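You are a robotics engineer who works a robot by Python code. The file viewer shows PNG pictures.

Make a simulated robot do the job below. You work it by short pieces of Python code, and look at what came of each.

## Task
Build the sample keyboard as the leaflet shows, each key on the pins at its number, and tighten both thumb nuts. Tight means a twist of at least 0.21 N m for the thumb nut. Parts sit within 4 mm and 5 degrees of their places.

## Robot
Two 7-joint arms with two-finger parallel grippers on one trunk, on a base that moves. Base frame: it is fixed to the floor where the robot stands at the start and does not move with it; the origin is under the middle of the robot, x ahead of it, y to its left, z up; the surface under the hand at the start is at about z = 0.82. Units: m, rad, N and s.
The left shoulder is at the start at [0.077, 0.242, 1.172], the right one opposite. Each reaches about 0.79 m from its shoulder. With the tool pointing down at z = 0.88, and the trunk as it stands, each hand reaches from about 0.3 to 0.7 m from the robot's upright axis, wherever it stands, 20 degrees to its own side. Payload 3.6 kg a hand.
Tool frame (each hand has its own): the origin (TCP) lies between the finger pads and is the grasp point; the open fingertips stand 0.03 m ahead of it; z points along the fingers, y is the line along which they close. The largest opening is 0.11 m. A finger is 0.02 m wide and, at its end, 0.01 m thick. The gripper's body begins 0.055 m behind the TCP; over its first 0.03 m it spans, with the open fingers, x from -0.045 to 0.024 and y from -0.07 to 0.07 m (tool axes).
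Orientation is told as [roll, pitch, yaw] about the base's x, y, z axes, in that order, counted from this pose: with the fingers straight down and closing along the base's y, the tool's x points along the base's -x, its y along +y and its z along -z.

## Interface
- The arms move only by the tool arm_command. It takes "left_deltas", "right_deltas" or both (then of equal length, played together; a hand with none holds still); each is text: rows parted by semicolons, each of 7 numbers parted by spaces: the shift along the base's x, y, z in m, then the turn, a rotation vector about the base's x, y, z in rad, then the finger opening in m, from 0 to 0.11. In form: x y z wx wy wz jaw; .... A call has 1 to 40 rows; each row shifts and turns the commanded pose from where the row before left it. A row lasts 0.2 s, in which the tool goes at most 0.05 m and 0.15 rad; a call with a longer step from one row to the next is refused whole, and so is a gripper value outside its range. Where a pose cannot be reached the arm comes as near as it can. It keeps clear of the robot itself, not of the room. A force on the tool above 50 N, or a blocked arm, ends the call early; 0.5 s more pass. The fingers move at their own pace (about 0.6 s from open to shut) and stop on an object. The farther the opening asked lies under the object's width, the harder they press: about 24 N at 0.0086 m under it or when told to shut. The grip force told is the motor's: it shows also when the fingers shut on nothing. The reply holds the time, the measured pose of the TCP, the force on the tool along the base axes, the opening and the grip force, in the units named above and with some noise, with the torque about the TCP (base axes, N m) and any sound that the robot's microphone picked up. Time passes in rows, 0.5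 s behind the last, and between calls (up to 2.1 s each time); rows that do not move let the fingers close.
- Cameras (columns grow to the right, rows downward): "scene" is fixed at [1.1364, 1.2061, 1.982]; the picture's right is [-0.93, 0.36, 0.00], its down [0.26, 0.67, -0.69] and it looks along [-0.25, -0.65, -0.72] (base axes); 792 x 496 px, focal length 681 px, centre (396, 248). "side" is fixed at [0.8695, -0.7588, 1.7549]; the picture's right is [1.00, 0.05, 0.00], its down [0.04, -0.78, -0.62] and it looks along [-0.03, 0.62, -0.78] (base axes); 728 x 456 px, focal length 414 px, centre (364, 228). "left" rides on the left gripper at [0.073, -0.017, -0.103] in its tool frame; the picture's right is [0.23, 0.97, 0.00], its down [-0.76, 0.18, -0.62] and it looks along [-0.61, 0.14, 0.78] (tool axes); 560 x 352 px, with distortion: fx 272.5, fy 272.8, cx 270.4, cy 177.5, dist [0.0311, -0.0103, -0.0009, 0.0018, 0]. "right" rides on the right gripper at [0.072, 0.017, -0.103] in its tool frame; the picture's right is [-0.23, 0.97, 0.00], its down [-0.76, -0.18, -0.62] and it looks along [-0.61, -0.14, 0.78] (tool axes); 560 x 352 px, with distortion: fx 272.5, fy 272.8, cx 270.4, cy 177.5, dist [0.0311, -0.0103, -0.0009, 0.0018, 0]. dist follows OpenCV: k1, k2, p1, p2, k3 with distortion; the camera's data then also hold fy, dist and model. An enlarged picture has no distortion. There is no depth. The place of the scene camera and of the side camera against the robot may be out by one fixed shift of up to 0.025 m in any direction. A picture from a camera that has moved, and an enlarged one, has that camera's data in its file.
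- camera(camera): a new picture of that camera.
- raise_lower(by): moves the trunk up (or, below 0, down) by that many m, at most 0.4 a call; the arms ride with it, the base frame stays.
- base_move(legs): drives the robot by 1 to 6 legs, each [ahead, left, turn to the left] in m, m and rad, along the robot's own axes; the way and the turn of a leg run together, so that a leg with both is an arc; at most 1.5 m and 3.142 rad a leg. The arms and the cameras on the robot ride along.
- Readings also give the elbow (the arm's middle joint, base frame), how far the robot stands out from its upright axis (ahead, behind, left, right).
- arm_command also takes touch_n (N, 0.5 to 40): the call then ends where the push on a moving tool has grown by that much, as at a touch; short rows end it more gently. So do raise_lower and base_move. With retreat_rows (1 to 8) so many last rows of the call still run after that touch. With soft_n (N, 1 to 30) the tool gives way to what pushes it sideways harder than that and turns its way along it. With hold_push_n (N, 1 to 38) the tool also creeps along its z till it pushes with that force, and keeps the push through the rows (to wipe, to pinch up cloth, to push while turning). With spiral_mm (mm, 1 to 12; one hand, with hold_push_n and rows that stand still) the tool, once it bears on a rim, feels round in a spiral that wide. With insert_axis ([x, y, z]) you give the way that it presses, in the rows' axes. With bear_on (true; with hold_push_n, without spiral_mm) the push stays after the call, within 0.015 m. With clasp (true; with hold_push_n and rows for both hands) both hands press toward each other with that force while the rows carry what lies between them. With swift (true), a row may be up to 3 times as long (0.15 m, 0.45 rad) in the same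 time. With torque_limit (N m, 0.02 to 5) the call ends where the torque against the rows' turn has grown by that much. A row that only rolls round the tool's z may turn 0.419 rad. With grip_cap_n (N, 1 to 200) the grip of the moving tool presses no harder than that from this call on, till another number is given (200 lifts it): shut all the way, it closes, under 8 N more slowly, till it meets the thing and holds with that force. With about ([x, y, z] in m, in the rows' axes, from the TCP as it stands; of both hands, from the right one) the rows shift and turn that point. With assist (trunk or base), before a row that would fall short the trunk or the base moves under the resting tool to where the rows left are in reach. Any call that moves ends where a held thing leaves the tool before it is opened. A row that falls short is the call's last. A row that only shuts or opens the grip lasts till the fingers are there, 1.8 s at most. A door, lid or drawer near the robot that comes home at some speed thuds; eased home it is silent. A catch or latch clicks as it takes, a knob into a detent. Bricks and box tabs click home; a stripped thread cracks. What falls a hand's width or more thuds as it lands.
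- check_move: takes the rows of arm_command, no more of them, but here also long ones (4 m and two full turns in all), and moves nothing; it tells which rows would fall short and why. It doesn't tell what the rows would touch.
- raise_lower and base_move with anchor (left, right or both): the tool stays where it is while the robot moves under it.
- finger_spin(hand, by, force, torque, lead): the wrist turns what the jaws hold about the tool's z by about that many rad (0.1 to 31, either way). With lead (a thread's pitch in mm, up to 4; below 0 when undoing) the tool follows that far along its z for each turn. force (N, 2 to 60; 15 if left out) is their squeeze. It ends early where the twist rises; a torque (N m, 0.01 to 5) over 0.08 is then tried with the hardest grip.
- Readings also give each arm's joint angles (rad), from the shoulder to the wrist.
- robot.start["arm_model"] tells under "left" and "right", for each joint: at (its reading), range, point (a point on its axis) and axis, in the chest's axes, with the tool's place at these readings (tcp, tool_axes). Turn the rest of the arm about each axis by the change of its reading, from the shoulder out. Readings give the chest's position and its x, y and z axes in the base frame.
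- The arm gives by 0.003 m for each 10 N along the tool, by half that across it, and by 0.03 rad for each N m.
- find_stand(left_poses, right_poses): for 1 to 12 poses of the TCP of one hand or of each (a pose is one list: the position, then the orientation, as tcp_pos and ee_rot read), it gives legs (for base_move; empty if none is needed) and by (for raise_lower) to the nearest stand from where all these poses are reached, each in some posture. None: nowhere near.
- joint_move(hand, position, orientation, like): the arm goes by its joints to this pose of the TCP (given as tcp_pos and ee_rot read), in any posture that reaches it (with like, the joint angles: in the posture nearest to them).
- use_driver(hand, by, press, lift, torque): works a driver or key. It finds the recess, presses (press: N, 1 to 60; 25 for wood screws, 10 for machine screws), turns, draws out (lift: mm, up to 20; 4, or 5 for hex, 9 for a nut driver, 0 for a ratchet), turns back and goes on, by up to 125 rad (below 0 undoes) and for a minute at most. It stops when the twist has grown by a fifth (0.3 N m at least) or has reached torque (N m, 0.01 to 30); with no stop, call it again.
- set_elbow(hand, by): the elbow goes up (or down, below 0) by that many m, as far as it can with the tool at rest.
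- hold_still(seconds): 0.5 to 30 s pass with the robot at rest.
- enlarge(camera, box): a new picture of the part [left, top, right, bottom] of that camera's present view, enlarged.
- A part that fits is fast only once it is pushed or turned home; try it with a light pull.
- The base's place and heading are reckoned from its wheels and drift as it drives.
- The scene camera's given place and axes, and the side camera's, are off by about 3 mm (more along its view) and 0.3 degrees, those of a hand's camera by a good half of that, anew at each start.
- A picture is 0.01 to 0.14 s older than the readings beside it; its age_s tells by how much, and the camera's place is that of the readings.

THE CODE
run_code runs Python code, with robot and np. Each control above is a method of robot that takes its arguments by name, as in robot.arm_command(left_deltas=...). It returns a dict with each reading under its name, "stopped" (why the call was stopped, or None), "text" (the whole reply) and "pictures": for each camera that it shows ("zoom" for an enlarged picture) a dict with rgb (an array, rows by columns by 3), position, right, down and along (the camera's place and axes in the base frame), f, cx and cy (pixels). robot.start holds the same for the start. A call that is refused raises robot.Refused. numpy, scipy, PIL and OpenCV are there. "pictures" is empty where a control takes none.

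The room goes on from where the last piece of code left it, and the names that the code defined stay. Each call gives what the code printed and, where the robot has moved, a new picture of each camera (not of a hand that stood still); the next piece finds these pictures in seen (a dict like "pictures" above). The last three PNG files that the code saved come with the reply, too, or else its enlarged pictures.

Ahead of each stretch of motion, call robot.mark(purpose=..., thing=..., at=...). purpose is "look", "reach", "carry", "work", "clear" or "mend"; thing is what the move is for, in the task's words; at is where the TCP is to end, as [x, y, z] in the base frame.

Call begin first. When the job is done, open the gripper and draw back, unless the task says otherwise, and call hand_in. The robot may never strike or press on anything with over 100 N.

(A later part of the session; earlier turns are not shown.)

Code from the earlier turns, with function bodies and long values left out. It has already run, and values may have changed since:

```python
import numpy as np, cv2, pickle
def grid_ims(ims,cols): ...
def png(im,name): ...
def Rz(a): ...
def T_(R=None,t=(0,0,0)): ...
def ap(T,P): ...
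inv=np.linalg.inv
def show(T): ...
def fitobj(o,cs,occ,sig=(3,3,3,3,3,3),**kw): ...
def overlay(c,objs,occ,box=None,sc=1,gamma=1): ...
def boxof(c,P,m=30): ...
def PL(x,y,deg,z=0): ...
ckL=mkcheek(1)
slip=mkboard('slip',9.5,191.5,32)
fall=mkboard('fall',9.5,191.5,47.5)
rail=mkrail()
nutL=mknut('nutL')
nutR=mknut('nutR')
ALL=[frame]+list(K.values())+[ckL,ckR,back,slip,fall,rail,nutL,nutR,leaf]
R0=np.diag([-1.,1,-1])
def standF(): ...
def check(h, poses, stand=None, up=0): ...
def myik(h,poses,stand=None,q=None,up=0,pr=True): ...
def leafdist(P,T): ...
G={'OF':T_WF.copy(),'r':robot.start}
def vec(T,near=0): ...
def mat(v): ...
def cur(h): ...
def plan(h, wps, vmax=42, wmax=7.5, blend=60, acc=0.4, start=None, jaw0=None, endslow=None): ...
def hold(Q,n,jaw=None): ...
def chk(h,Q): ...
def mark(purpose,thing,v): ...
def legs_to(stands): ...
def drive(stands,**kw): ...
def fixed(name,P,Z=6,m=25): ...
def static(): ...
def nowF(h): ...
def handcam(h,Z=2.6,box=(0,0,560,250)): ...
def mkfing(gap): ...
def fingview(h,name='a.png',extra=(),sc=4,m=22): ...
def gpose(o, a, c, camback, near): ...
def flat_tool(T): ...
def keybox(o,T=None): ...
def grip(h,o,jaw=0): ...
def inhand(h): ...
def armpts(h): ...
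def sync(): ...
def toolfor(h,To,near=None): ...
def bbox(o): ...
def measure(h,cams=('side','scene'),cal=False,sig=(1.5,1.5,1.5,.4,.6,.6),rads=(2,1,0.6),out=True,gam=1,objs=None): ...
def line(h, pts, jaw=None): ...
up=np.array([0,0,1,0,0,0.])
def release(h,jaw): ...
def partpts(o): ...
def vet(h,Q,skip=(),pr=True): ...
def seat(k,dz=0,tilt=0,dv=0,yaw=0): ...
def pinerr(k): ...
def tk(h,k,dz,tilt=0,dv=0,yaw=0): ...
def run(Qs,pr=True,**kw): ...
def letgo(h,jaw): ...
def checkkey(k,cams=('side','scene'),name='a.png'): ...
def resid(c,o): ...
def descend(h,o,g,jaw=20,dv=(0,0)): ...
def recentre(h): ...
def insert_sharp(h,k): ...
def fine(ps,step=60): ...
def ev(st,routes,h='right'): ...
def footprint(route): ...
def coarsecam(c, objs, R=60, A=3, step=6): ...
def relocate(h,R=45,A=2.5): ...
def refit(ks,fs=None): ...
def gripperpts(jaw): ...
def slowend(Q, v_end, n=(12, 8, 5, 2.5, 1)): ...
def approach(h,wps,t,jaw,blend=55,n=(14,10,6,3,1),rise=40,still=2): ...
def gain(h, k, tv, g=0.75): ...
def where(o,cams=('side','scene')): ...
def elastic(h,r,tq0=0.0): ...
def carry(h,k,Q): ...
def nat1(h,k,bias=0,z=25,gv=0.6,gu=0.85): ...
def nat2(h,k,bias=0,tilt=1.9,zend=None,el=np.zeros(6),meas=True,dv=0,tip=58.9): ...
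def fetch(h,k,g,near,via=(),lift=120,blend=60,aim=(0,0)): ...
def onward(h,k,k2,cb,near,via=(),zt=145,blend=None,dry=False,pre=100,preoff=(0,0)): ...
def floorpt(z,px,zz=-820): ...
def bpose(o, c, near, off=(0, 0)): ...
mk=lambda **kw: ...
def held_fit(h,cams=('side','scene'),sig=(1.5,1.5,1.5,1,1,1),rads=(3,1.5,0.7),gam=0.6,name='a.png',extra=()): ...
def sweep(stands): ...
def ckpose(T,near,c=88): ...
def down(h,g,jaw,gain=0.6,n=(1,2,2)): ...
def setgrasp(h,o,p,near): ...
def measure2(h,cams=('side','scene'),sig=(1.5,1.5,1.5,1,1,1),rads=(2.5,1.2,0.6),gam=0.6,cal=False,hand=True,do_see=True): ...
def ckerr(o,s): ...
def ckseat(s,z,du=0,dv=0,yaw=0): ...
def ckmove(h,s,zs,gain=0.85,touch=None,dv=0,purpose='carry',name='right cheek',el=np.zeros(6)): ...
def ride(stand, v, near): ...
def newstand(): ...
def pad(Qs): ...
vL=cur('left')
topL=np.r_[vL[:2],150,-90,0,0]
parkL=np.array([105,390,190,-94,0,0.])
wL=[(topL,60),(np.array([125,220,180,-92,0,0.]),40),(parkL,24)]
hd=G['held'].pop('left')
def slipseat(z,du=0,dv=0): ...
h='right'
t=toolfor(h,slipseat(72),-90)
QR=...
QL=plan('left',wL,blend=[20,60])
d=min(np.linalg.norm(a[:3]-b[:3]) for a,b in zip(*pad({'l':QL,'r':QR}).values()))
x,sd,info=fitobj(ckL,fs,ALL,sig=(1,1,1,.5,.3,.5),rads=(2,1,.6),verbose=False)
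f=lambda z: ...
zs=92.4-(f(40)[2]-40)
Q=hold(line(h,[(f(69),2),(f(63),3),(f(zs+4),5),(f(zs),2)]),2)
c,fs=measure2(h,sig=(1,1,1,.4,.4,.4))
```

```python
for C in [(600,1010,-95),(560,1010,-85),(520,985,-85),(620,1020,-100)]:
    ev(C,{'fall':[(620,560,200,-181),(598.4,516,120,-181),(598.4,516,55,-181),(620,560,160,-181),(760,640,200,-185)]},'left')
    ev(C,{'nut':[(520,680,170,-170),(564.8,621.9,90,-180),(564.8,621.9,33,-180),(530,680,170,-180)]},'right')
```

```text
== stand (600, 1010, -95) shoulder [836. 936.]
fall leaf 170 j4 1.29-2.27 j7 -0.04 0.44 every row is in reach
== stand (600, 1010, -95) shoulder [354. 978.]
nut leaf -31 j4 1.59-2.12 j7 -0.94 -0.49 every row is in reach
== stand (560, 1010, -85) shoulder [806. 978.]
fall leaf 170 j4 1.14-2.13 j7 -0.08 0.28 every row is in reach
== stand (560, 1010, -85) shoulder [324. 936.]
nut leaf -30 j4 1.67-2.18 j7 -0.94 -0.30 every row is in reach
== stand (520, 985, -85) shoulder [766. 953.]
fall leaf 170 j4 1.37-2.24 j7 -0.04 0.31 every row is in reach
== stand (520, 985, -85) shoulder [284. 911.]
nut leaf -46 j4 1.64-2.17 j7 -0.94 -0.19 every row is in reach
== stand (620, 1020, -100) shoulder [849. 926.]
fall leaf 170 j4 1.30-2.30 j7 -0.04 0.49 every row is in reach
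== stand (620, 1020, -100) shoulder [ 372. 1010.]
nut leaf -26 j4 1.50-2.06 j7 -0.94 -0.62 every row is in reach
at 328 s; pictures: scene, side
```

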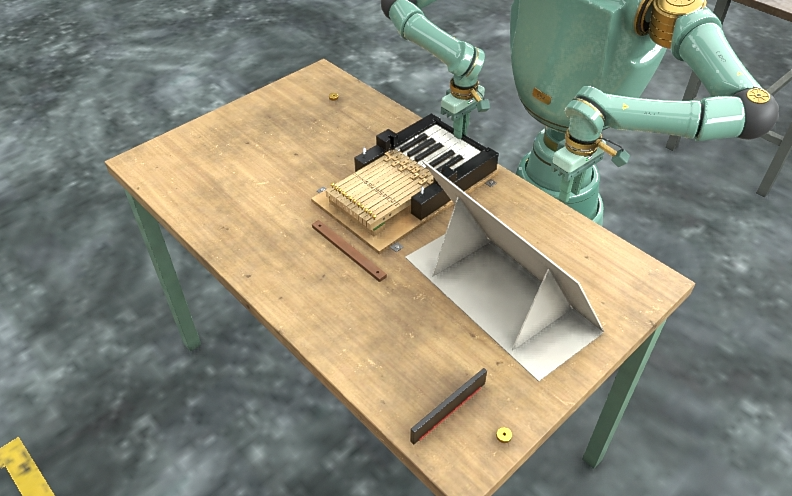

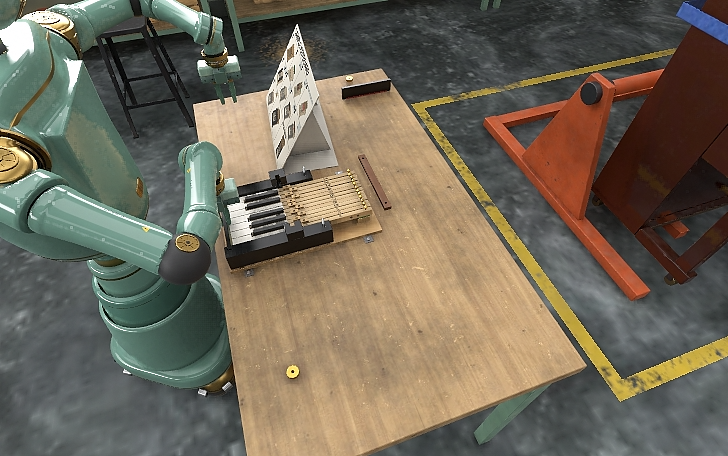

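```python
def ev2(st,h,ps,q=None):
    F=fine(ps); R=myik(h,F,st,q=q,pr=False); ld=[leafdist(P,T) for (q_,P),T in zip(R,F)]
    idx=np.unique(np.linspace(0,len(F)-1,min(len(F),36)).round().astype(int))
    print(h,st,'leaf',np.round(ld[::max(1,len(ld)//10)]),'min %.0f'%min(ld),'j4 %.2f-%.2f'%(min(q_[3] for q_,P in R),max(q_[3] for q_,P in R)),'j7 %.2f %.2f'%(min(q_[6] for q_,P in R),max(q_[6] for q_,P in R)),check(h,[F[i] for i in idx],st)[:150]); return R
def rel(st,a,l,z,yaw): return list(ap(PL(*st),[a,l,z]))+[st[2]+yaw]
for C in [(680,1020,-100),(740,1010,-108),(700,1040,-95)]:
    R=ev2(C,'left',[rel(C,400,300,190,-90),(620,530,150,-181),(598.4,516,110,-181),(598.4,516,55,-181),(620,530,160,-181),rel(C,400,300,190,-90)])
    R=ev2(C,'right',[rel(C,370,-100,190,-90),(564.8,621.9,90,-180),(564.8,621.9,33,-180)]); print(np.round(R[-1][1]))
```

```text
left (680, 1020, -100) leaf [473. 416. 359. 303. 246. 190. 170. 171. 180. 190. 247. 303. 359. 416. 473.] min 170 j4 1.09-2.08 j7 -0.06 0.36 every row is in reach
right (680, 1020, -100) leaf [89. 80. 59. 42. 37.] min 37 j4 1.61-2.10 j7 -0.84 -0.68 every row is in reach
[[ 498.  997.  430.]
 [ 430. 1009.  430.]
 [ 389.  932.  396.]
 [ 316.  743.  309.]
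 [ 388.  688.  274.]
 [ 565.  622.  223.]
 [ 565.  622.  168.]]
left (740, 1010, -108) leaf [470. 415. 359. 302. 246. 190. 170. 171. 180. 190. 247. 303. 359. 415. 470.] min 170 j4 1.10-2.08 j7 -0.06 0.49 every row is in reach
right (740, 1010, -108) leaf [101. 106.  84.  69.  68.] min 68 j4 1.57-2.10 j7 -1.01 -0.68 every row is in reach
[[ 556. 1013.  430.]
 [ 491. 1034.  430.]
 [ 439.  964.  396.]
 [ 342.  786.  308.]
 [ 402.  719.  274.]
 [ 565.  622.  223.]
 [ 565.  622.  168.]]
left (700, 1040, -95) leaf [531. 473. 415. 358. 302. 246. 190. 170. 171. 180. 190. 246. 302. 358. 415. 473. 531.] min 170 j4 0.61-2.08 j7 -0.16 0.29 every row is in reach
right (700, 1040, -95) leaf [99. 71. 47. 42.] min 42 j4 1.64-2.10 j7 -0.87 -0.68 every row is in reach
[[ 520. 1001.  430.]
 [ 452. 1007.  430.]
 [ 405.  934.  396.]
 [ 320.  750.  309.]
 [ 389.  693.  274.]
 [ 565.  622.  223.]
 [ 565.  622.  168.]]
at 328 s; pictures: scene, side
```

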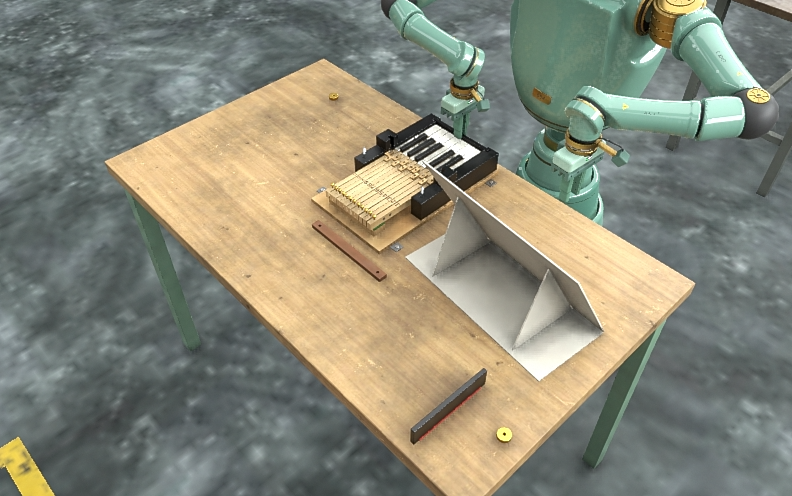

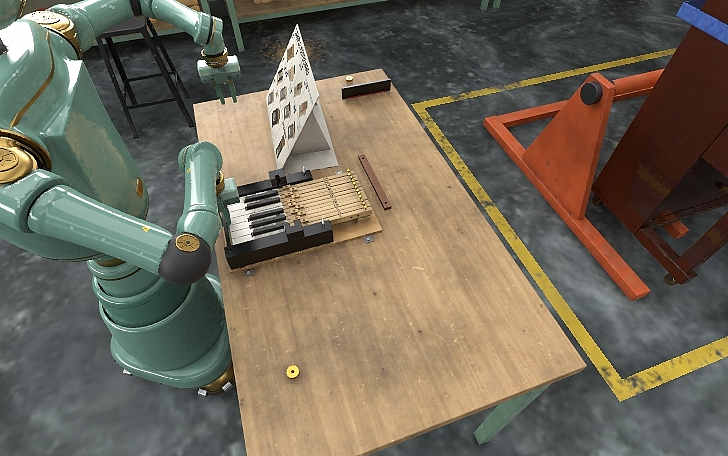

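```python
for C in [(850,945,-125),(820,975,-118),(870,900,-130)]:
    R=ev2(C,'right',[rel(C,300,-380,200,-90),(590,640,160,-181),(598.4,516,110,-181),(598.4,516,55,-181)]); 
    R=ev2(C,'left',[rel(C,400,300,190,-90),(600,600,130,-200),(564.8,621.9,80,-210),(564.8,621.9,33,-210)])
for P in [(-215,100,35),(-215,120,30),(-212,110,40)]:
    ev2(P,'right',[(181,0,170,-90),(465,68,130,-90),(465,68,33,-90),(465,68,140,-90),(260.5,0,150,-90),(260.5,0,99,-90)])
```

```text
right (850, 945, -125) leaf [244. 194. 150. 120. 112. 129. 140. 121. 106. 103. 102.] min 102 j4 0.99-2.38 j7 -1.55 -1.16 every row is in reach
left (850, 945, -125) leaf [431. 386. 342. 297. 253. 210. 165. 148. 132. 136.] min 132 j4 1.29-2.08 j7 -0.06 0.67 every row is in reach
right (820, 975, -118) leaf [216. 168. 128. 102. 102. 125. 127. 107.  93.  90.  89.] min 89 j4 0.98-2.38 j7 -1.47 -1.10 every row is in reach
left (820, 975, -118) leaf [464. 413. 363. 313. 264. 215. 165. 148. 132. 136.] min 132 j4 1.23-2.08 j7 -0.06 0.53 every row is in reach
right (870, 900, -130) leaf [243. 194. 152. 123. 116. 132. 143. 123. 106.  98.  96.] min 96 j4 1.16-2.39 j7 -1.52 -1.19 every row is in reach
left (870, 900, -130) leaf [409. 367. 326. 286. 246. 207. 165. 148. 132. 136.] min 132 j4 1.35-2.09 j7 -0.06 0.84 left hand would fall short: row 9, 10 (row 9: the arm would meet the other arm; short by 0.021 m and 0.052 rad; the last pose is in reach with the tru
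right (-215, 100, 35) leaf [153. 104.  63.  43.  59. 102. 113. 118. 113.  99.  65.  51.  68. 101.  92.] min 43 j4 1.00-2.51 j7 -1.21 -0.41 right hand would fall short: row 1 (row 1: joint 4 at its end (1 is at the shoulder); short by 0.034 m and 0.105 rad; another posture of the arm reach
right (-215, 120, 30) leaf [153. 104.  63.  43.  59. 102. 113. 118. 113.  99.  65.  51.  68. 101.  92.] min 43 j4 0.89-2.50 j7 -1.27 -0.49 every row is in reach
right (-212, 110, 40) leaf [153. 104.  63.  43.  59. 102. 113. 118. 113.  99.  65.  51.  68. 101.  92.] min 43 j4 1.17-2.51 j7 -1.22 -0.28 right hand would fall short: row 1, 2 (row 1: joint 4 at its end (1 is at the shoulder); short by 0.107 m and 0.297 rad; another posture of the arm re
at 328 s; pictures: scene, side
```

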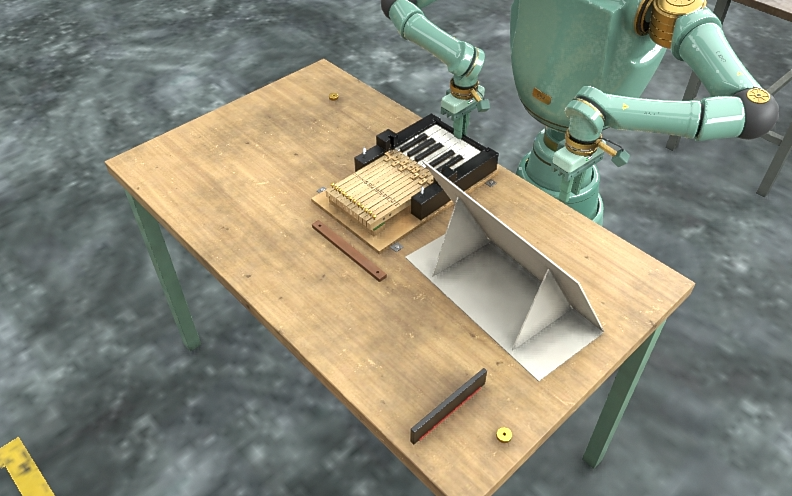

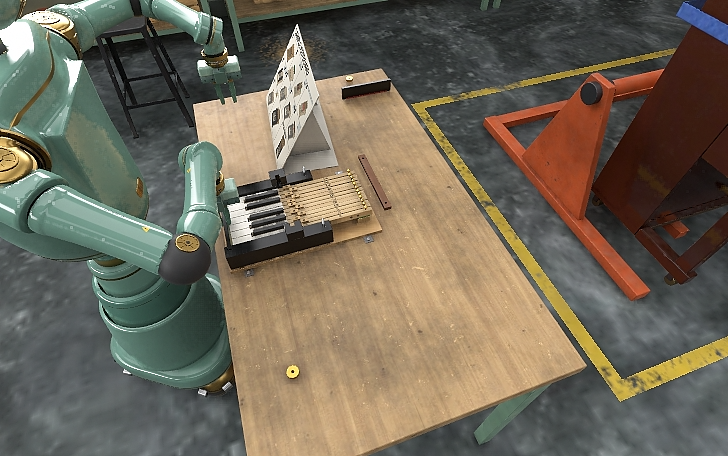

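```python
import inspect
print(cur('right'), cur('left'), standF())
```

```text
[ 16.8578  -1.0704  92.5309 -90.1387  -0.2428   0.7409] [105.1309 389.7886 189.8187 -93.787   -0.0457  -0.0605] [[   0.9982    0.0596    0.0001 -311.6467]
 [  -0.0596    0.9982   -0.0015  119.7369]
 [  -0.0002    0.0015    1.     -820.3157]
 [   0.        0.        0.        1.    ]]
at 328 s; pictures: none, as the robot has not moved
```

```python
h='right'
v=cur(h)
pk=np.r_[rel((-312,120,-3.4),310,-390,200,-90),0,0]; print(pk)
mark('clear','key slip',pk)
letgo(h,16)
slip.T=PL(16.2,-0.3,180,12)
v=cur(h)
Q=plan(h,[(np.r_[v[:2],150,v[3],0,0],16),(pk,30)],blend=45)
Q=hold(Q,2)
vet(h,Q)
```

```text
[ -25.6751 -287.6985  200.      -93.4       0.        0.    ]
TEXT: ["right joints allow a turn about the tool's z of: [3.84, -2.967]"]
arm-leaf 232 235 246 275 308 341 371 402 433 466 488 496 496 496
grip-obj 4k6 13k6 37k6 65k8 66ckR 72ckR 80ckR 99ckR 127ckR 160ckR 182ckR 191ckR 191ckR 191ckR
every row is in reach j7 [-0.54 -1.39] j4 [2.1 2.4]
at 328 s; pictures: scene, right, side
```

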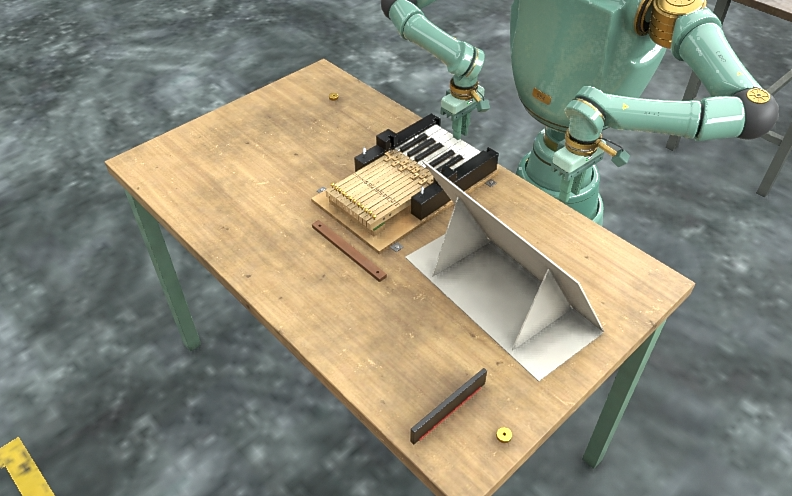

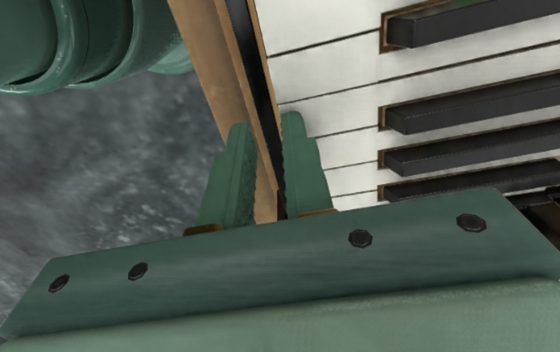

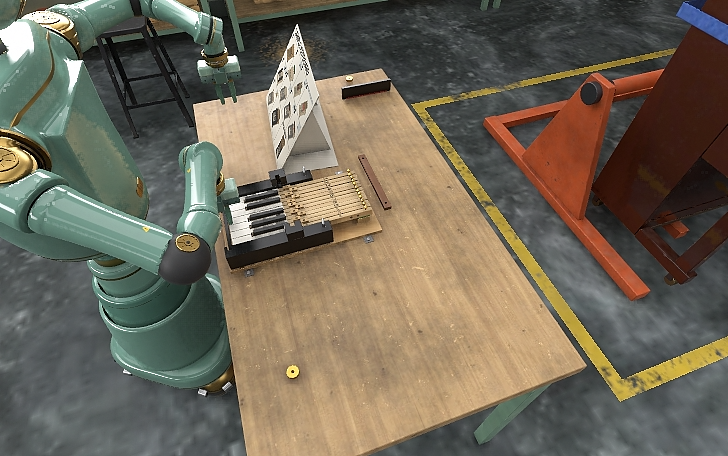

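```python
c=handcam(h)
fs=[fixed(n,bbox(slip)) for n in ('side','scene')]
print(show(slip.T))
T0=slip.T.copy()
print(resid(c,slip),[resid(q,slip) for q in fs])
png(overlay(c,[slip]+static(),ALL,gamma=0.6),'b.png')
png(grid_ims([overlay(q,[slip],ALL,boxof(q,bbox(slip),50),min(2.2,900/np.ptp(boxof(q,bbox(slip),50)[[0,2]])),0.6) for q in fs],2),'a.png')
```

```text
xyz [16.2 -0.3 12. ] rpy [  0.   0. 180.]
(64, 64, 1.26) [(60, 60, 1.08), (0, 0, 9)]
at 328 s; pictures: b.png, a.png
```

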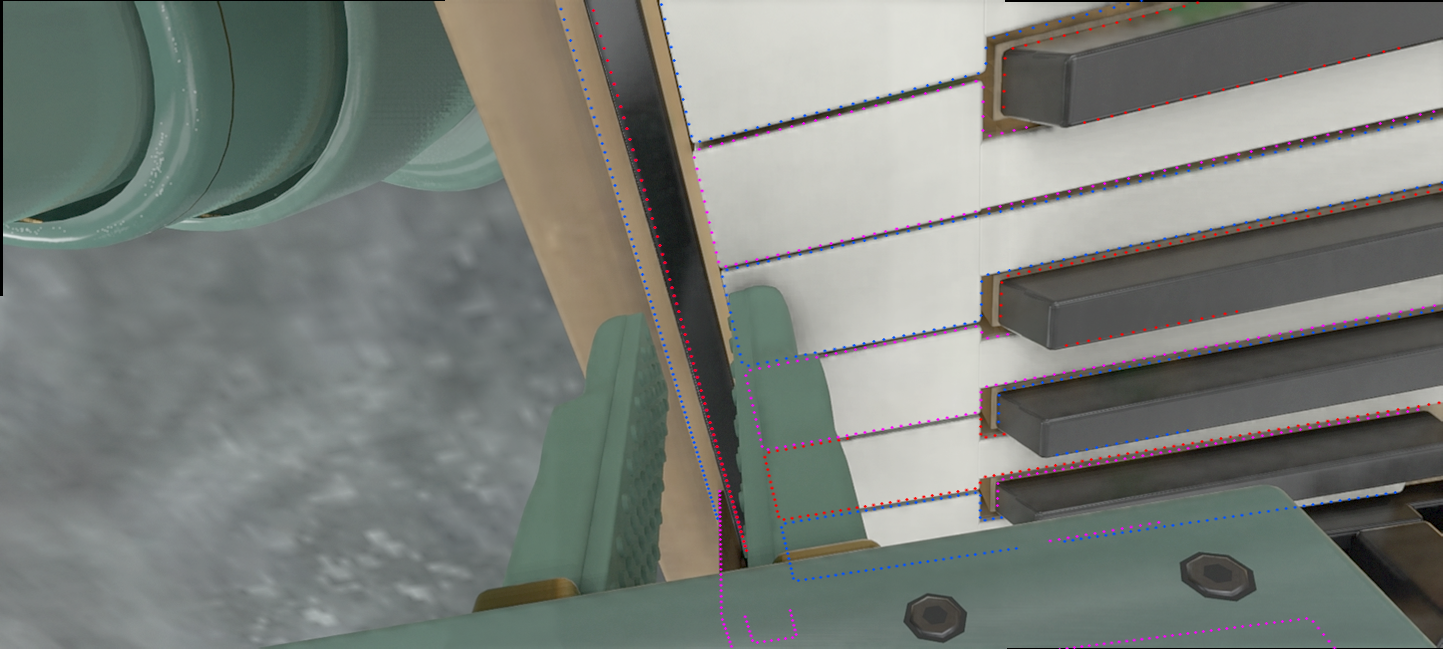

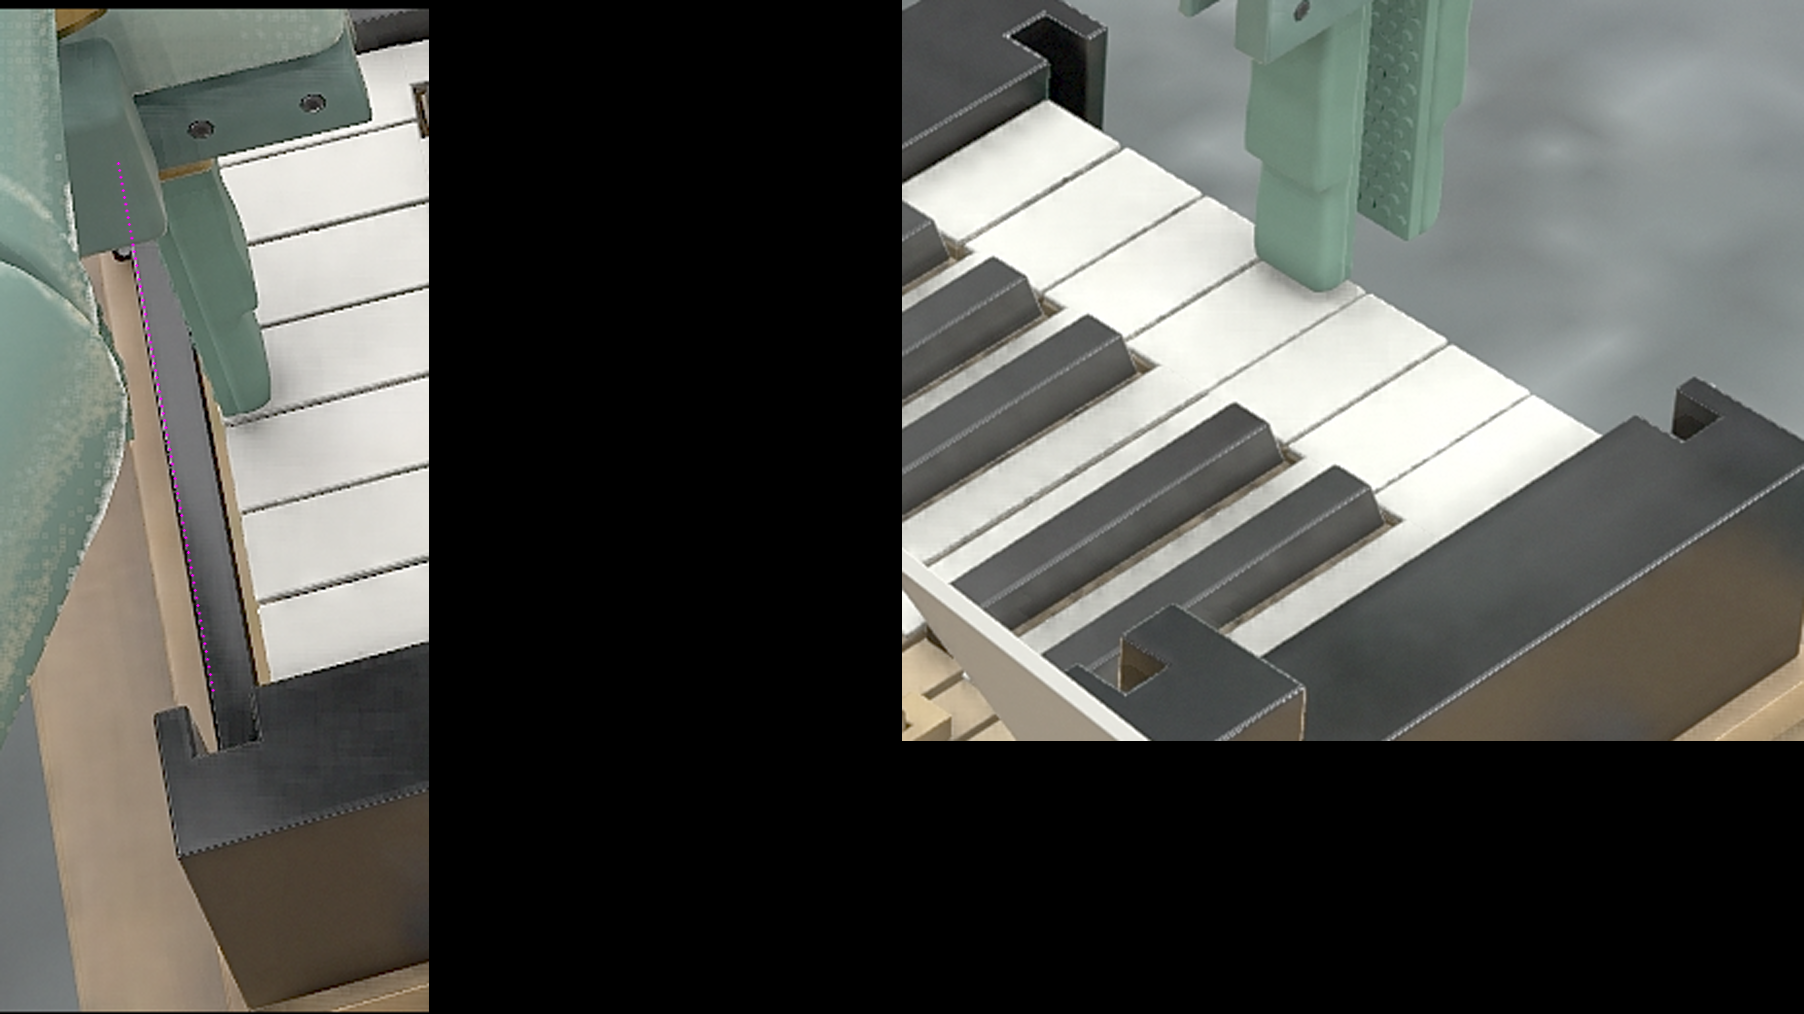

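```python
r=run({h:Q})
fs=[fixed(n,bbox(slip)) for n in ('side','scene')]
T0=slip.T.copy()
fitobj(slip,fs,ALL,(2,2,2,1,2,1),rads=(2.5,1.2,0.6),verbose=False); print(show(slip.T))
png(grid_ims([overlay(q,[slip],ALL,boxof(q,bbox(slip),50),min(2.2,900/np.ptp(boxof(q,bbox(slip),50)[[0,2]])),0.6) for q in fs],2),'a.png')
route=[(-420,600,-15),(-50,1090,-65),(500,1130,-100),(850,945,-125)]
sweep(route)
```

```text
TEXT: ["right joints allow a turn about the tool's z of: [4.363, -1.571]"]
right rows 13 read-cmd [-0.49 -0.31 -0.46  0.4  -0.51 -0.31] F [-0.1, -0.58, 0.08] tq [0.01, -0.01, 0.0] gap 0.0302 q [1.381, 1.59, -1.449, 2.314, -2.227, 1.745, -1.386] elbow [-266. -442.  428.]
xyz [15.28 -0.29 12.14] rpy [  0.01   0.16 179.9 ]
leg [-0.18  0.46 -0.2 ] leaf L,R [142. 413.] parts L,R [147. 131.] table edge 284.0 leg 440.0 u -420.0 -312.0 v 120.0 600.0 hands [array([ 43., 781., 190.]), array([-221.,  143.,  201.])]
leg [-0.03  0.63 -0.87] leaf L,R [174. 422.] parts L,R [251. 225.] table edge 339.0 leg 403.0 u -420.0 -50.0 v 600.0 1090.0 hands [array([387., 851., 190.]), array([-271.,  644.,  201.])]
leg [ 0.03  0.56 -0.61] leaf L,R [172. 334.] parts L,R [180. 344.] table edge 422.0 leg 470.0 u -50.0 500.0 v 1090.0 1155.0 hands [array([722., 683., 190.]), array([ 64., 891., 202.])]
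leg [ 0.04  0.4  -0.44] leaf L,R [292. 241.] parts L,R [149. 321.] table edge 305.0 leg 363.0 u 500.0 850.0 v 945.0 1130.0 hands [array([863., 446., 190.]), array([355., 912., 202.])]
at 331 s; pictures: scene, right, side, a.png
```

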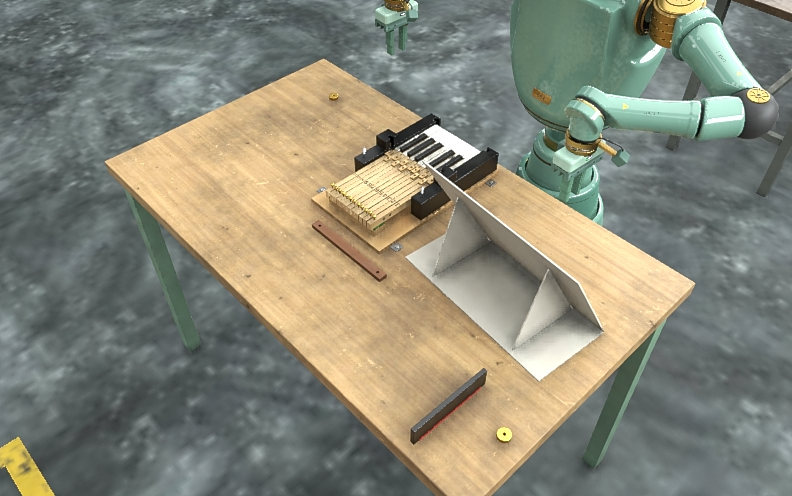

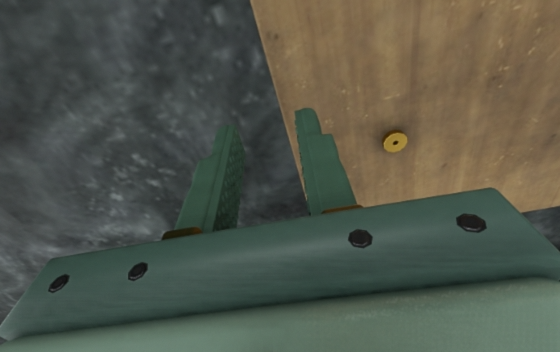

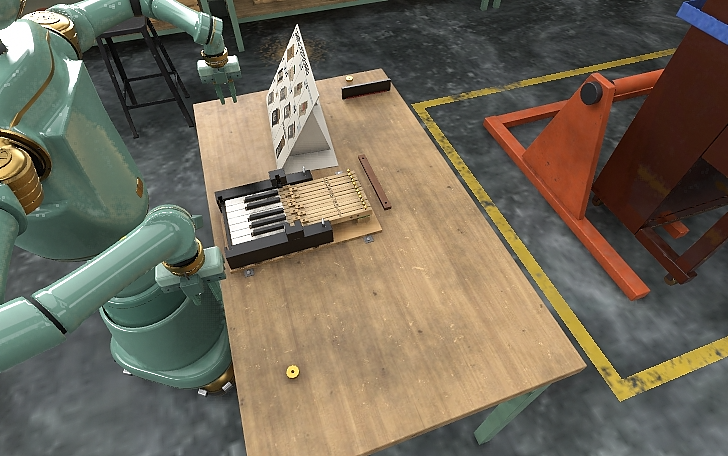

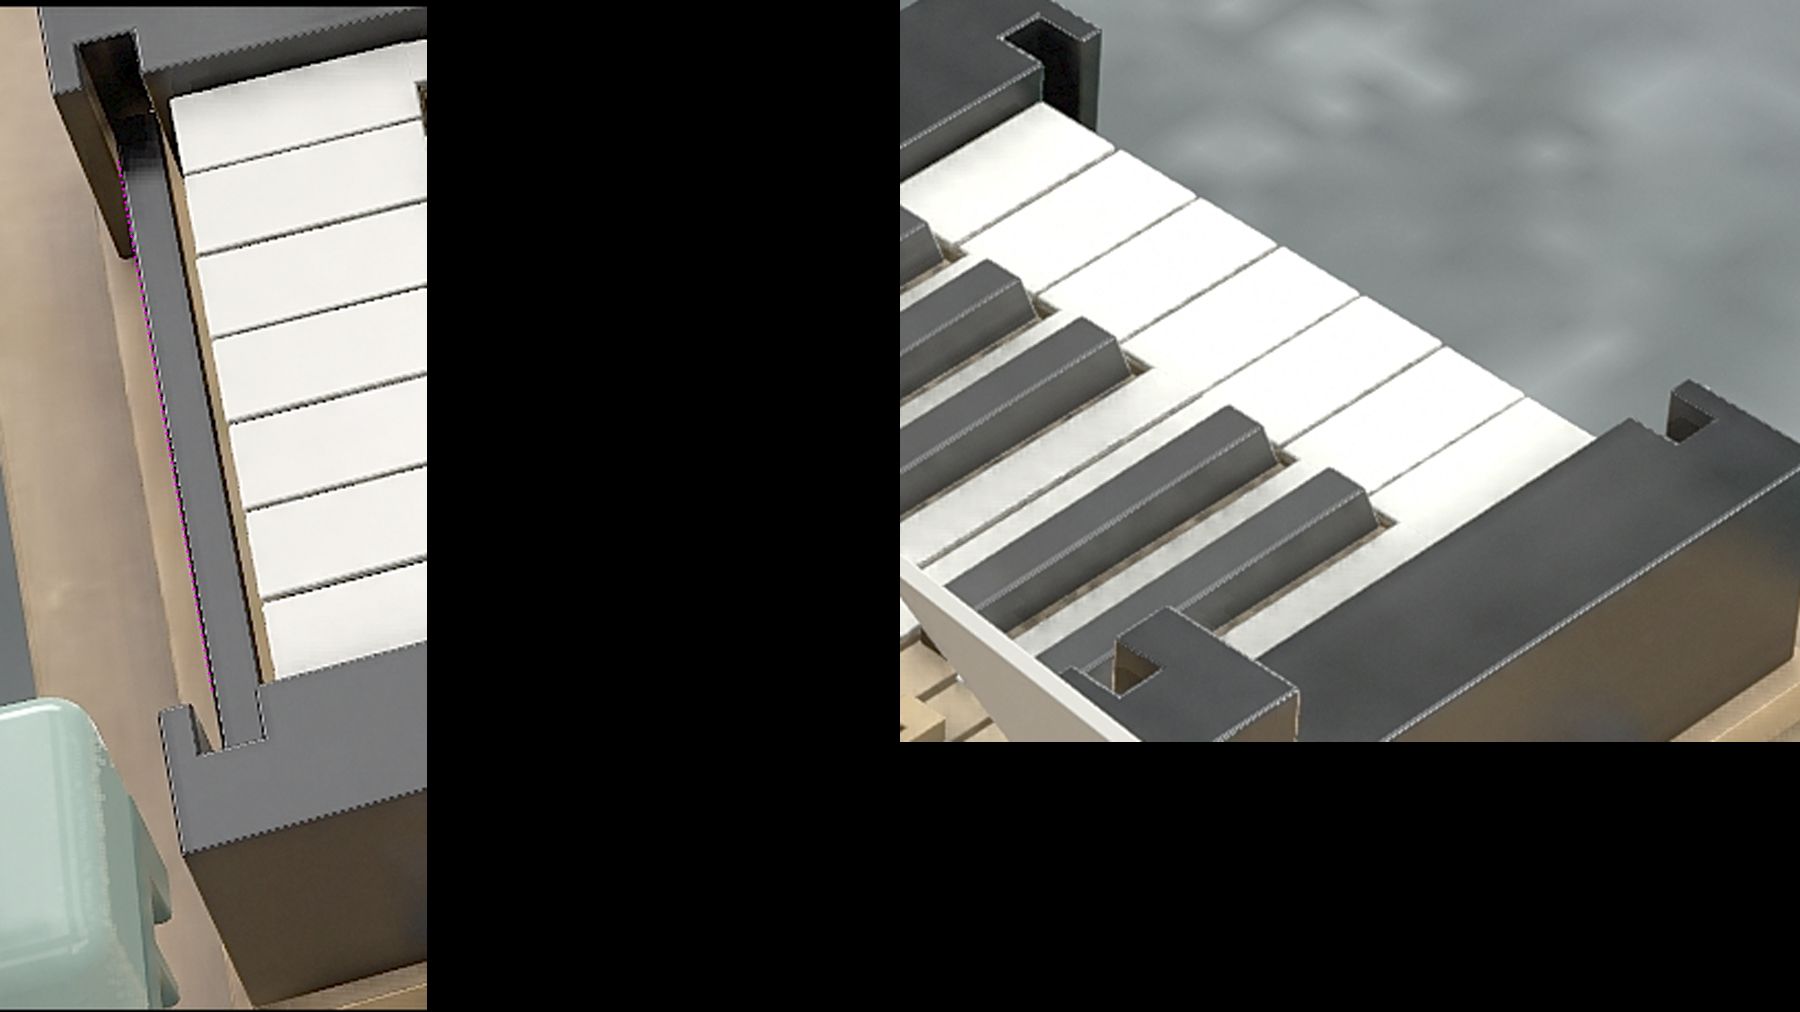

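```python
slip.T=PL(15.5,-0.3,180,12)
print([k_ for k_ in r.keys()])
print(r['text'][-900:])
for o in (fall,nutL,rail,nutR):
    fs=where(o)
for C in [(850,945,-125),(865,970,-125),(840,985,-122)]:
    print(C,np.hypot(C[0]-675,C[1]-625))
    gL=np.r_[564.8,621.9,33,-210,0,0]; gF=bpose(fall,55,-181)
    sL=np.r_[rel(C,400,300,190,-90),0,0]; sR=np.r_[rel(C,310,-390,200,-90),0,0]
    ev2(C,'left',[mat(np.r_[x,0]) for x in [sL,np.r_[600,600,130,-210,0,0],gL+60*up,gL]])
    ev2(C,'right',[mat(np.r_[x,0]) for x in [sR,np.r_[590,640,160,-181,0,0],gF+60*up,gF]])
```

```text
['stopped', 'text', 'time_s', 'left_tcp_pos', 'left_ee_rot', 'left_wrist_force', 'left_mean force', 'left_torque', 'left_finger_gap', 'left_finger_force', 'left_joint angles', 'left_elbow', 'right_tcp_pos', 'right_ee_rot', 'right_wrist_force', 'right_mean force', 'right_torque', 'right_finger_gap', 'right_finger_force', 'right_joint angles', 'right_elbow', "right joints allow a turn about the tool's z of", 'trunk travel left (down, up)', 'robot x, y, heading', 'stands out', 'chest position', 'chest axes', 'pictures']
]
left_mean force: [0.37, -0.28, 0.34]
left_torque: [-0.01, -0.01, 0.02]
left_finger_gap: 0.0246
left_finger_force: 0.0
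left_joint angles: [1.44, 1.148, -1.475, 2.087, 2.014, -1.836, -0.058]
left_elbow: [0.1713, 0.4796, 1.2185]
right_tcp_pos: [0.5352, -0.3492, 1.018]
right_ee_rot: [0.004, -0.011, -1.267]
right_wrist_force: [-0.4, -0.2, 0.6]
right_mean force: [-0.1, -0.58, 0.08]
right_torque: [0.01, -0.01, 0.0]
right_finger_gap: 0.0302
right_finger_force: 0.0
right_joint angles: [1.381, 1.59, -1.449, 2.314, -2.227, 1.745, -1.386]
right_elbow: [0.3617, -0.5762, 1.2489]
right joints allow a turn about the tool's z of: [4.363, -1.571]
trunk travel left (down, up): [-0.365, 0.398]
robot x, y, heading: [0.125, -0.0673, 0.294]
stands out: [0.455, 0.325, 0.581, 0.62]
chest position: [0.1592, -0.0591, 1.2517]
chest axes: [[0.953, 0.2876, -0.0953], [-0.2889, 0.9574, 0.0], [0.0913, 0.0275, 0.9954]]
fall [(159, 244, 0.45), (244, 244, 0.2)]
nutL [(44, 44, 0.2), (44, 44, 0.17)]
rail [(288, 288, 0.2), (254, 288, 0.1)]
nutR [(44, 44, 0.17), (44, 44, 0.26)]
(850, 945, -125) 364.72592449673766
Traceback (most recent call last):
  File "code148", line 10, in <module>
    ev2(C,'left',[mat(np.r_[x,0]) for x in [sL,np.r_[600,600,130,-210,0,0],gL+60*up,gL]])
    ~~~^^^^^^^^^^^^^^^^^^^^^^^^^^^^^^^^^^^^^^^^^^^^^^^^^^^^^^^^^^^^^^^^^^^^^^^^^^^^^^^^^^
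  File "code141", line 3, in ev2
    F=fine(ps); R=myik(h,F,st,q=q,pr=False); ld=[leafdist(P,T) for (q_,P),T in zip(R,F)]
  File "code50", line 13, in fine
    a=np.array(a,float); b=np.array(b,float); n=int(max(np.linalg.norm((b-a)[:3])/step,abs(b[3]-a[3])/25))+1
                                                    ~~~^^^^^^^^^^^^^^^^^^^^^^^^^^^^^^^^^^^^^^^^^^^^^^^^^^
ValueError: The truth value of an array with more than one element is ambiguous. Use a.any() or a.all()
at 331 s; pictures: 1796_zoom.png, 1797_zoom.png, 1798_zoom.png
```

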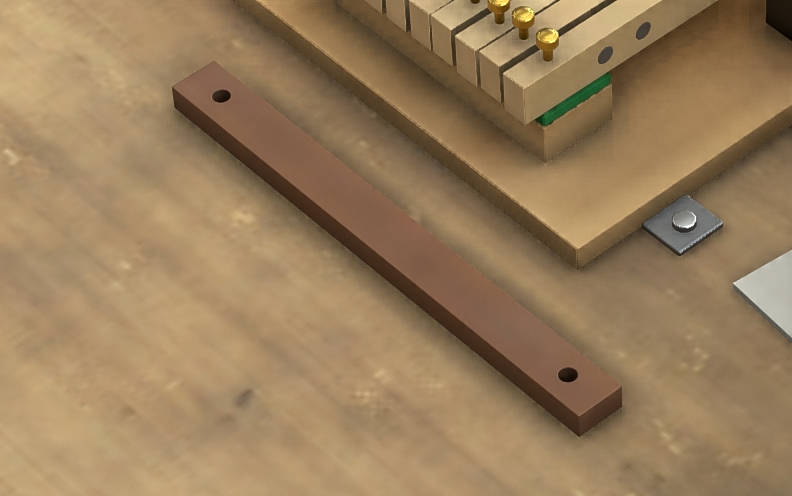

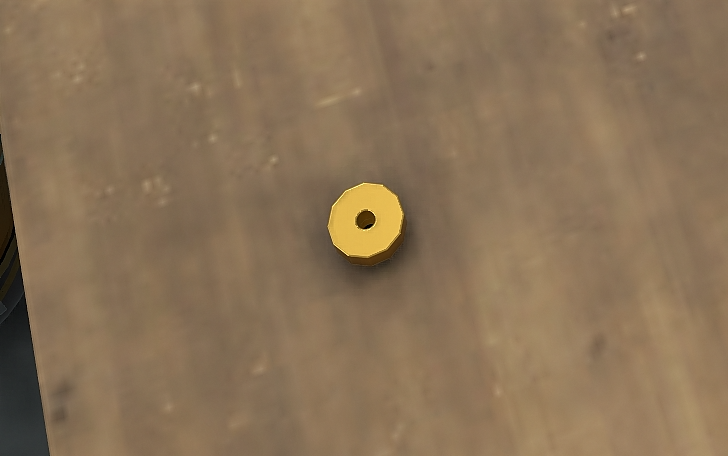

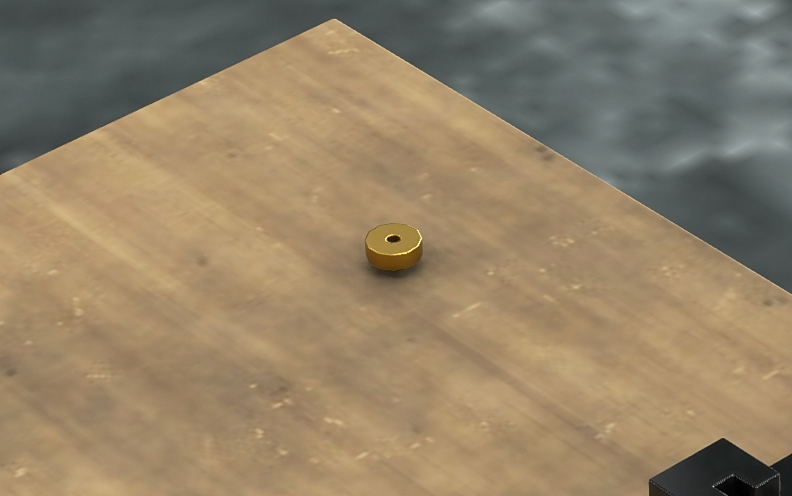

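```python
for C in [(850,945,-125),(865,975,-125),(840,995,-122),(800,1010,-120)]:
    print(C,np.hypot(C[0]-675,C[1]-625))
    gL=np.r_[564.8,621.9,33,-210,0,0]; gF=bpose(fall,55,-181)
    sL=np.r_[rel(C,400,300,190,-90),0,0]; sR=np.r_[rel(C,310,-390,200,-90),0,0]
    ev2(C,'left',[x[:4] for x in [sL,np.r_[600,600,130,-210,0,0],gL+60*up,gL]])
    ev2(C,'right',[x[:4] for x in [sR,np.r_[590,640,160,-181,0,0],gF+60*up,gF]])
print(gF)
```

```text
(850, 945, -125) 364.72592449673766
left (850, 945, -125) leaf [431. 385. 339. 294. 249. 204. 161. 132. 132. 136.] min 132 j4 1.29-2.08 j7 -0.06 0.50 every row is in reach
right (850, 945, -125) leaf [244. 199. 159. 126. 109. 111. 132. 140. 121. 107. 103. 100. 102.] min 100 j4 0.98-2.34 j7 -1.55 -1.17 every row is in reach
(865, 975, -125) 398.24615503479754
left (865, 975, -125) leaf [443. 395. 347. 300. 253. 206. 161. 132. 132. 136.] min 132 j4 1.14-2.08 j7 -0.06 0.38 every row is in reach
right (865, 975, -125) leaf [271. 224. 181. 145. 123. 119. 135. 151. 135. 127. 132. 132. 136.] min 119 j4 0.67-2.32 j7 -1.73 -1.21 every row is in reach
(840, 995, -122) 405.123437979093
left (840, 995, -122) leaf [445. 396. 348. 300. 253. 207. 161. 132. 132. 136.] min 132 j4 1.16-2.08 j7 -0.06 0.33 every row is in reach
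right (840, 995, -122) leaf [267. 218. 174. 138. 115. 113. 132. 146. 130. 123. 130. 130. 136.] min 113 j4 0.57-2.33 j7 -1.72 -1.17 every row is in reach
(800, 1010, -120) 404.7838929601819
left (800, 1010, -120) leaf [422. 368. 315. 263. 211. 161. 132. 132. 136.] min 132 j4 1.29-2.08 j7 -0.06 0.29 every row is in reach
right (800, 1010, -120) leaf [270. 219. 172. 132. 106. 104. 127. 138. 122. 115. 125. 128. 138.] min 104 j4 0.41-2.33 j7 -1.73 -1.11 every row is in reach
[ 598.3427  515.9987   54.9829 -181.0115    0.        0.    ]
at 331 s; pictures: scene, side
```

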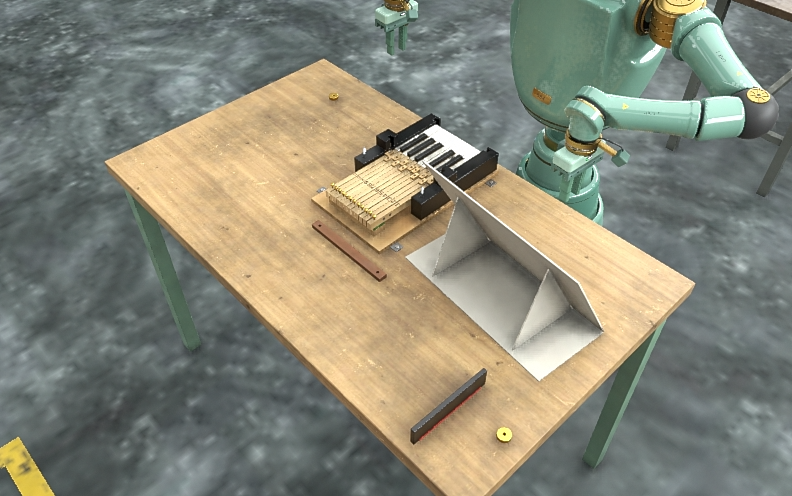

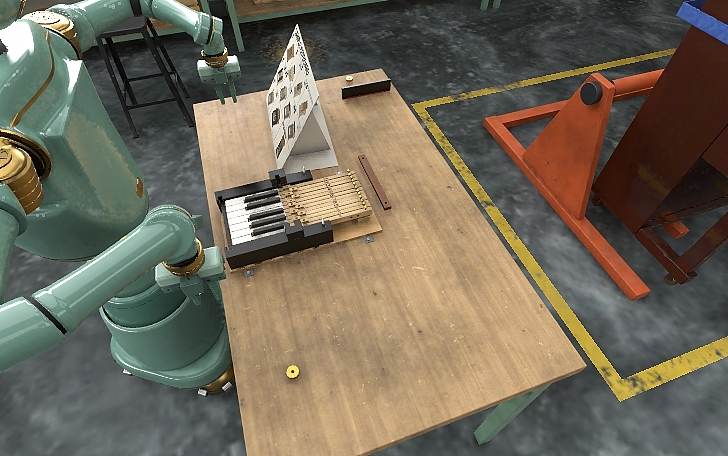

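```python
C=(865,968,-120)
sL=np.r_[rel(C,400,300,190,-90),0,0]; sR=np.r_[rel(C,310,-390,200,-90),0,0]
ev2(C,'left',[x[:4] for x in [sL,np.r_[600,600,130,-210,0,0],gL+60*up,gL]])
ev2(C,'right',[x[:4] for x in [sR,np.r_[590,640,160,-181,0,0],gF+60*up,gF]])
route=[(-420,600,-15),(-50,1090,-65),(500,1125,-100),C]
sweep(route)
route2=[(-410,620,-20),(60,1100,-75),C]
sweep(route2)
print(legs_to(route2))
```

```text
left (865, 968, -120) leaf [491. 435. 379. 323. 268. 214. 161. 132. 132. 136.] min 132 j4 1.02-2.08 j7 -0.06 0.36 every row is in reach
right (865, 968, -120) leaf [219. 173. 136. 112. 110. 130. 143. 124. 111. 108. 105. 107.] min 105 j4 0.96-2.32 j7 -1.57 -1.20 every row is in reach
leg [-0.18  0.46 -0.2 ] leaf L,R [142. 413.] parts L,R [147. 131.] table edge 284.0 leg 440.0 u -420.0 -312.0 v 120.0 600.0 hands [array([ 43., 781., 190.]), array([-221.,  143.,  201.])]
leg [-0.03  0.63 -0.87] leaf L,R [174. 422.] parts L,R [251. 225.] table edge 339.0 leg 403.0 u -420.0 -50.0 v 600.0 1090.0 hands [array([387., 851., 190.]), array([-271.,  644.,  201.])]
leg [ 0.04  0.56 -0.61] leaf L,R [172. 330.] parts L,R [177. 340.] table edge 422.0 leg 470.0 u -50.0 500.0 v 1090.0 1152.0 hands [array([722., 678., 190.]), array([ 64., 886., 202.])]
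leg [ 0.02  0.4  -0.35] leaf L,R [292. 216.] parts L,R [161. 301.] table edge 333.0 leg 391.0 u 500.0 865.0 v 968.0 1125.0 hands [array([921., 472., 190.]), array([374., 892., 202.])]
leg [-0.2   0.47 -0.29] leaf L,R [142. 437.] parts L,R [147. 139.] table edge 284.0 leg 430.0 u -410.0 -312.0 v 120.0 620.0 hands [array([ 67., 760., 190.]), array([-252.,  148.,  201.])]
leg [-0.04  0.7  -0.96] leaf L,R [127. 449.] parts L,R [203. 252.] table edge 320.0 leg 384.0 u -410.0 60.0 v 620.0 1100.0 hands [array([449., 789., 190.]), array([-235.,  699.,  201.])]
leg [ 0.03  0.84 -0.79] leaf L,R [127. 216.] parts L,R [160. 301.] table edge 333.0 leg 391.0 u 60.0 865.0 v 968.0 1128.0 hands [array([922., 472., 190.]), array([374., 892., 202.])]
[[-0.1985, 0.4715, -0.2894], [-0.0378, 0.6973, -0.9599], [0.0265, 0.8367, -0.7854]]
at 331 s; pictures: scene, side
```

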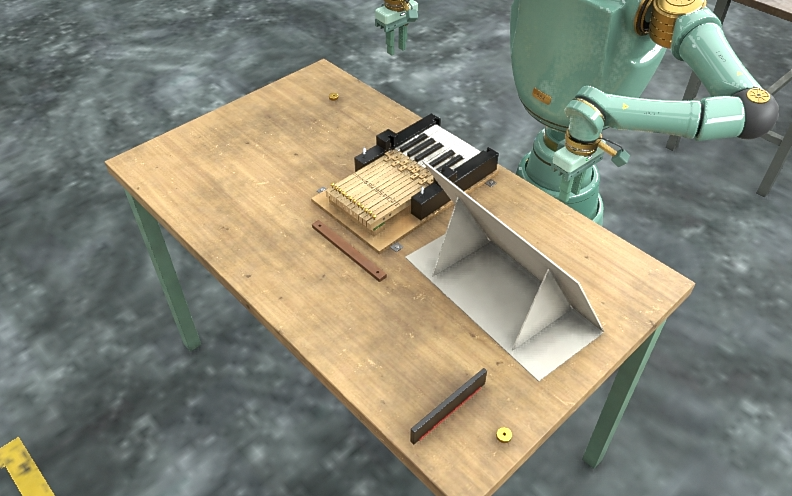

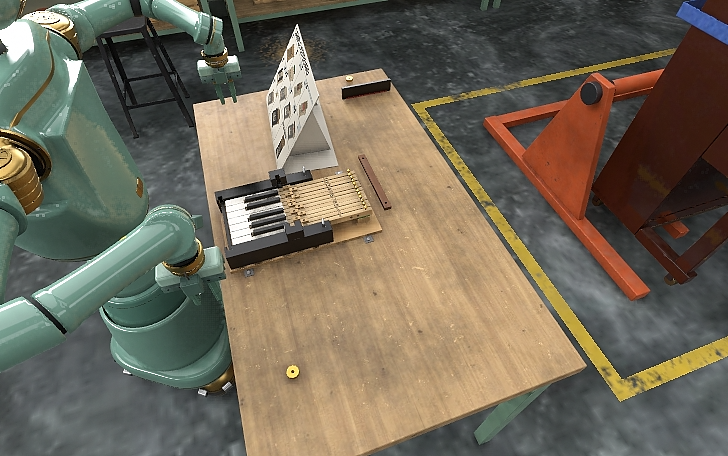

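```python
mark('reach','fallboard and far thumb nut',np.r_[rel(C,310,-390,200,-90),0,0])
r=drive(route[:3])
print(r['stopped'], r['text'][:300])
newstand()
print(vec(standF(),-100))
print(cur('left'),cur('right'))
```

```text
left TCP [ 746.42  715.41  188.35 -189.16   -0.19    0.09] F [0.2, 0.0, -0.2] tq [0.04, 0.0, 0.02] gap 0.0246 0.0 q [1.44, 1.15, -1.475, 2.087, 2.014, -1.836, -0.058] elbow [987. 876. 401.]
right TCP [  84.43  912.83  201.7  -188.34   -0.13    0.57] F [0.3, 0.8, -0.5] tq [-0.03, 0.01, -0.02] gap 0.0302 0.0 q [1.379, 1.587, -1.45, 2.314, -2.229, 1.745, -1.382] elbow [ -50. 1169.  428.]
legs [[-0.1841, 0.4575, -0.2022], [-0.0326, 0.6331, -0.8727], [0.0377, 0.5585, -0.6109]] stand xyz [ 510.54 1165.62 -818.81] rpy [ -0.02   0.08 -98.99] chest [0.5438, 1.1596, 1.2527] [0.1967, -0.9758, -0.0953]
None time_s: 342.1
left_tcp_pos: [0.9092, 0.8619, 1.0094]
left_ee_rot: [0.005, -0.003, -2.948]
left_wrist_force: [0.2, 0.0, -0.2]
left_torque: [0.04, 0.0, 0.02]
left_finger_gap: 0.0246
left_finger_force: 0.0
left_joint angles: [1.44, 1.15, -1.475, 2.087, 2.014, -1.836, -0.058]
left_elbow: [1.0804, 1.0937
[ 510.5399 1165.6205 -818.8135  -75.0364 -179.6694   -9.3799]
[ 746.2825  717.4592  190.8539 -189.0499   -0.0957    0.034 ] [  83.3188  912.726   200.9178 -188.237    -0.1088    0.6379]
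at 342 s; pictures: scene, right, left, side
```

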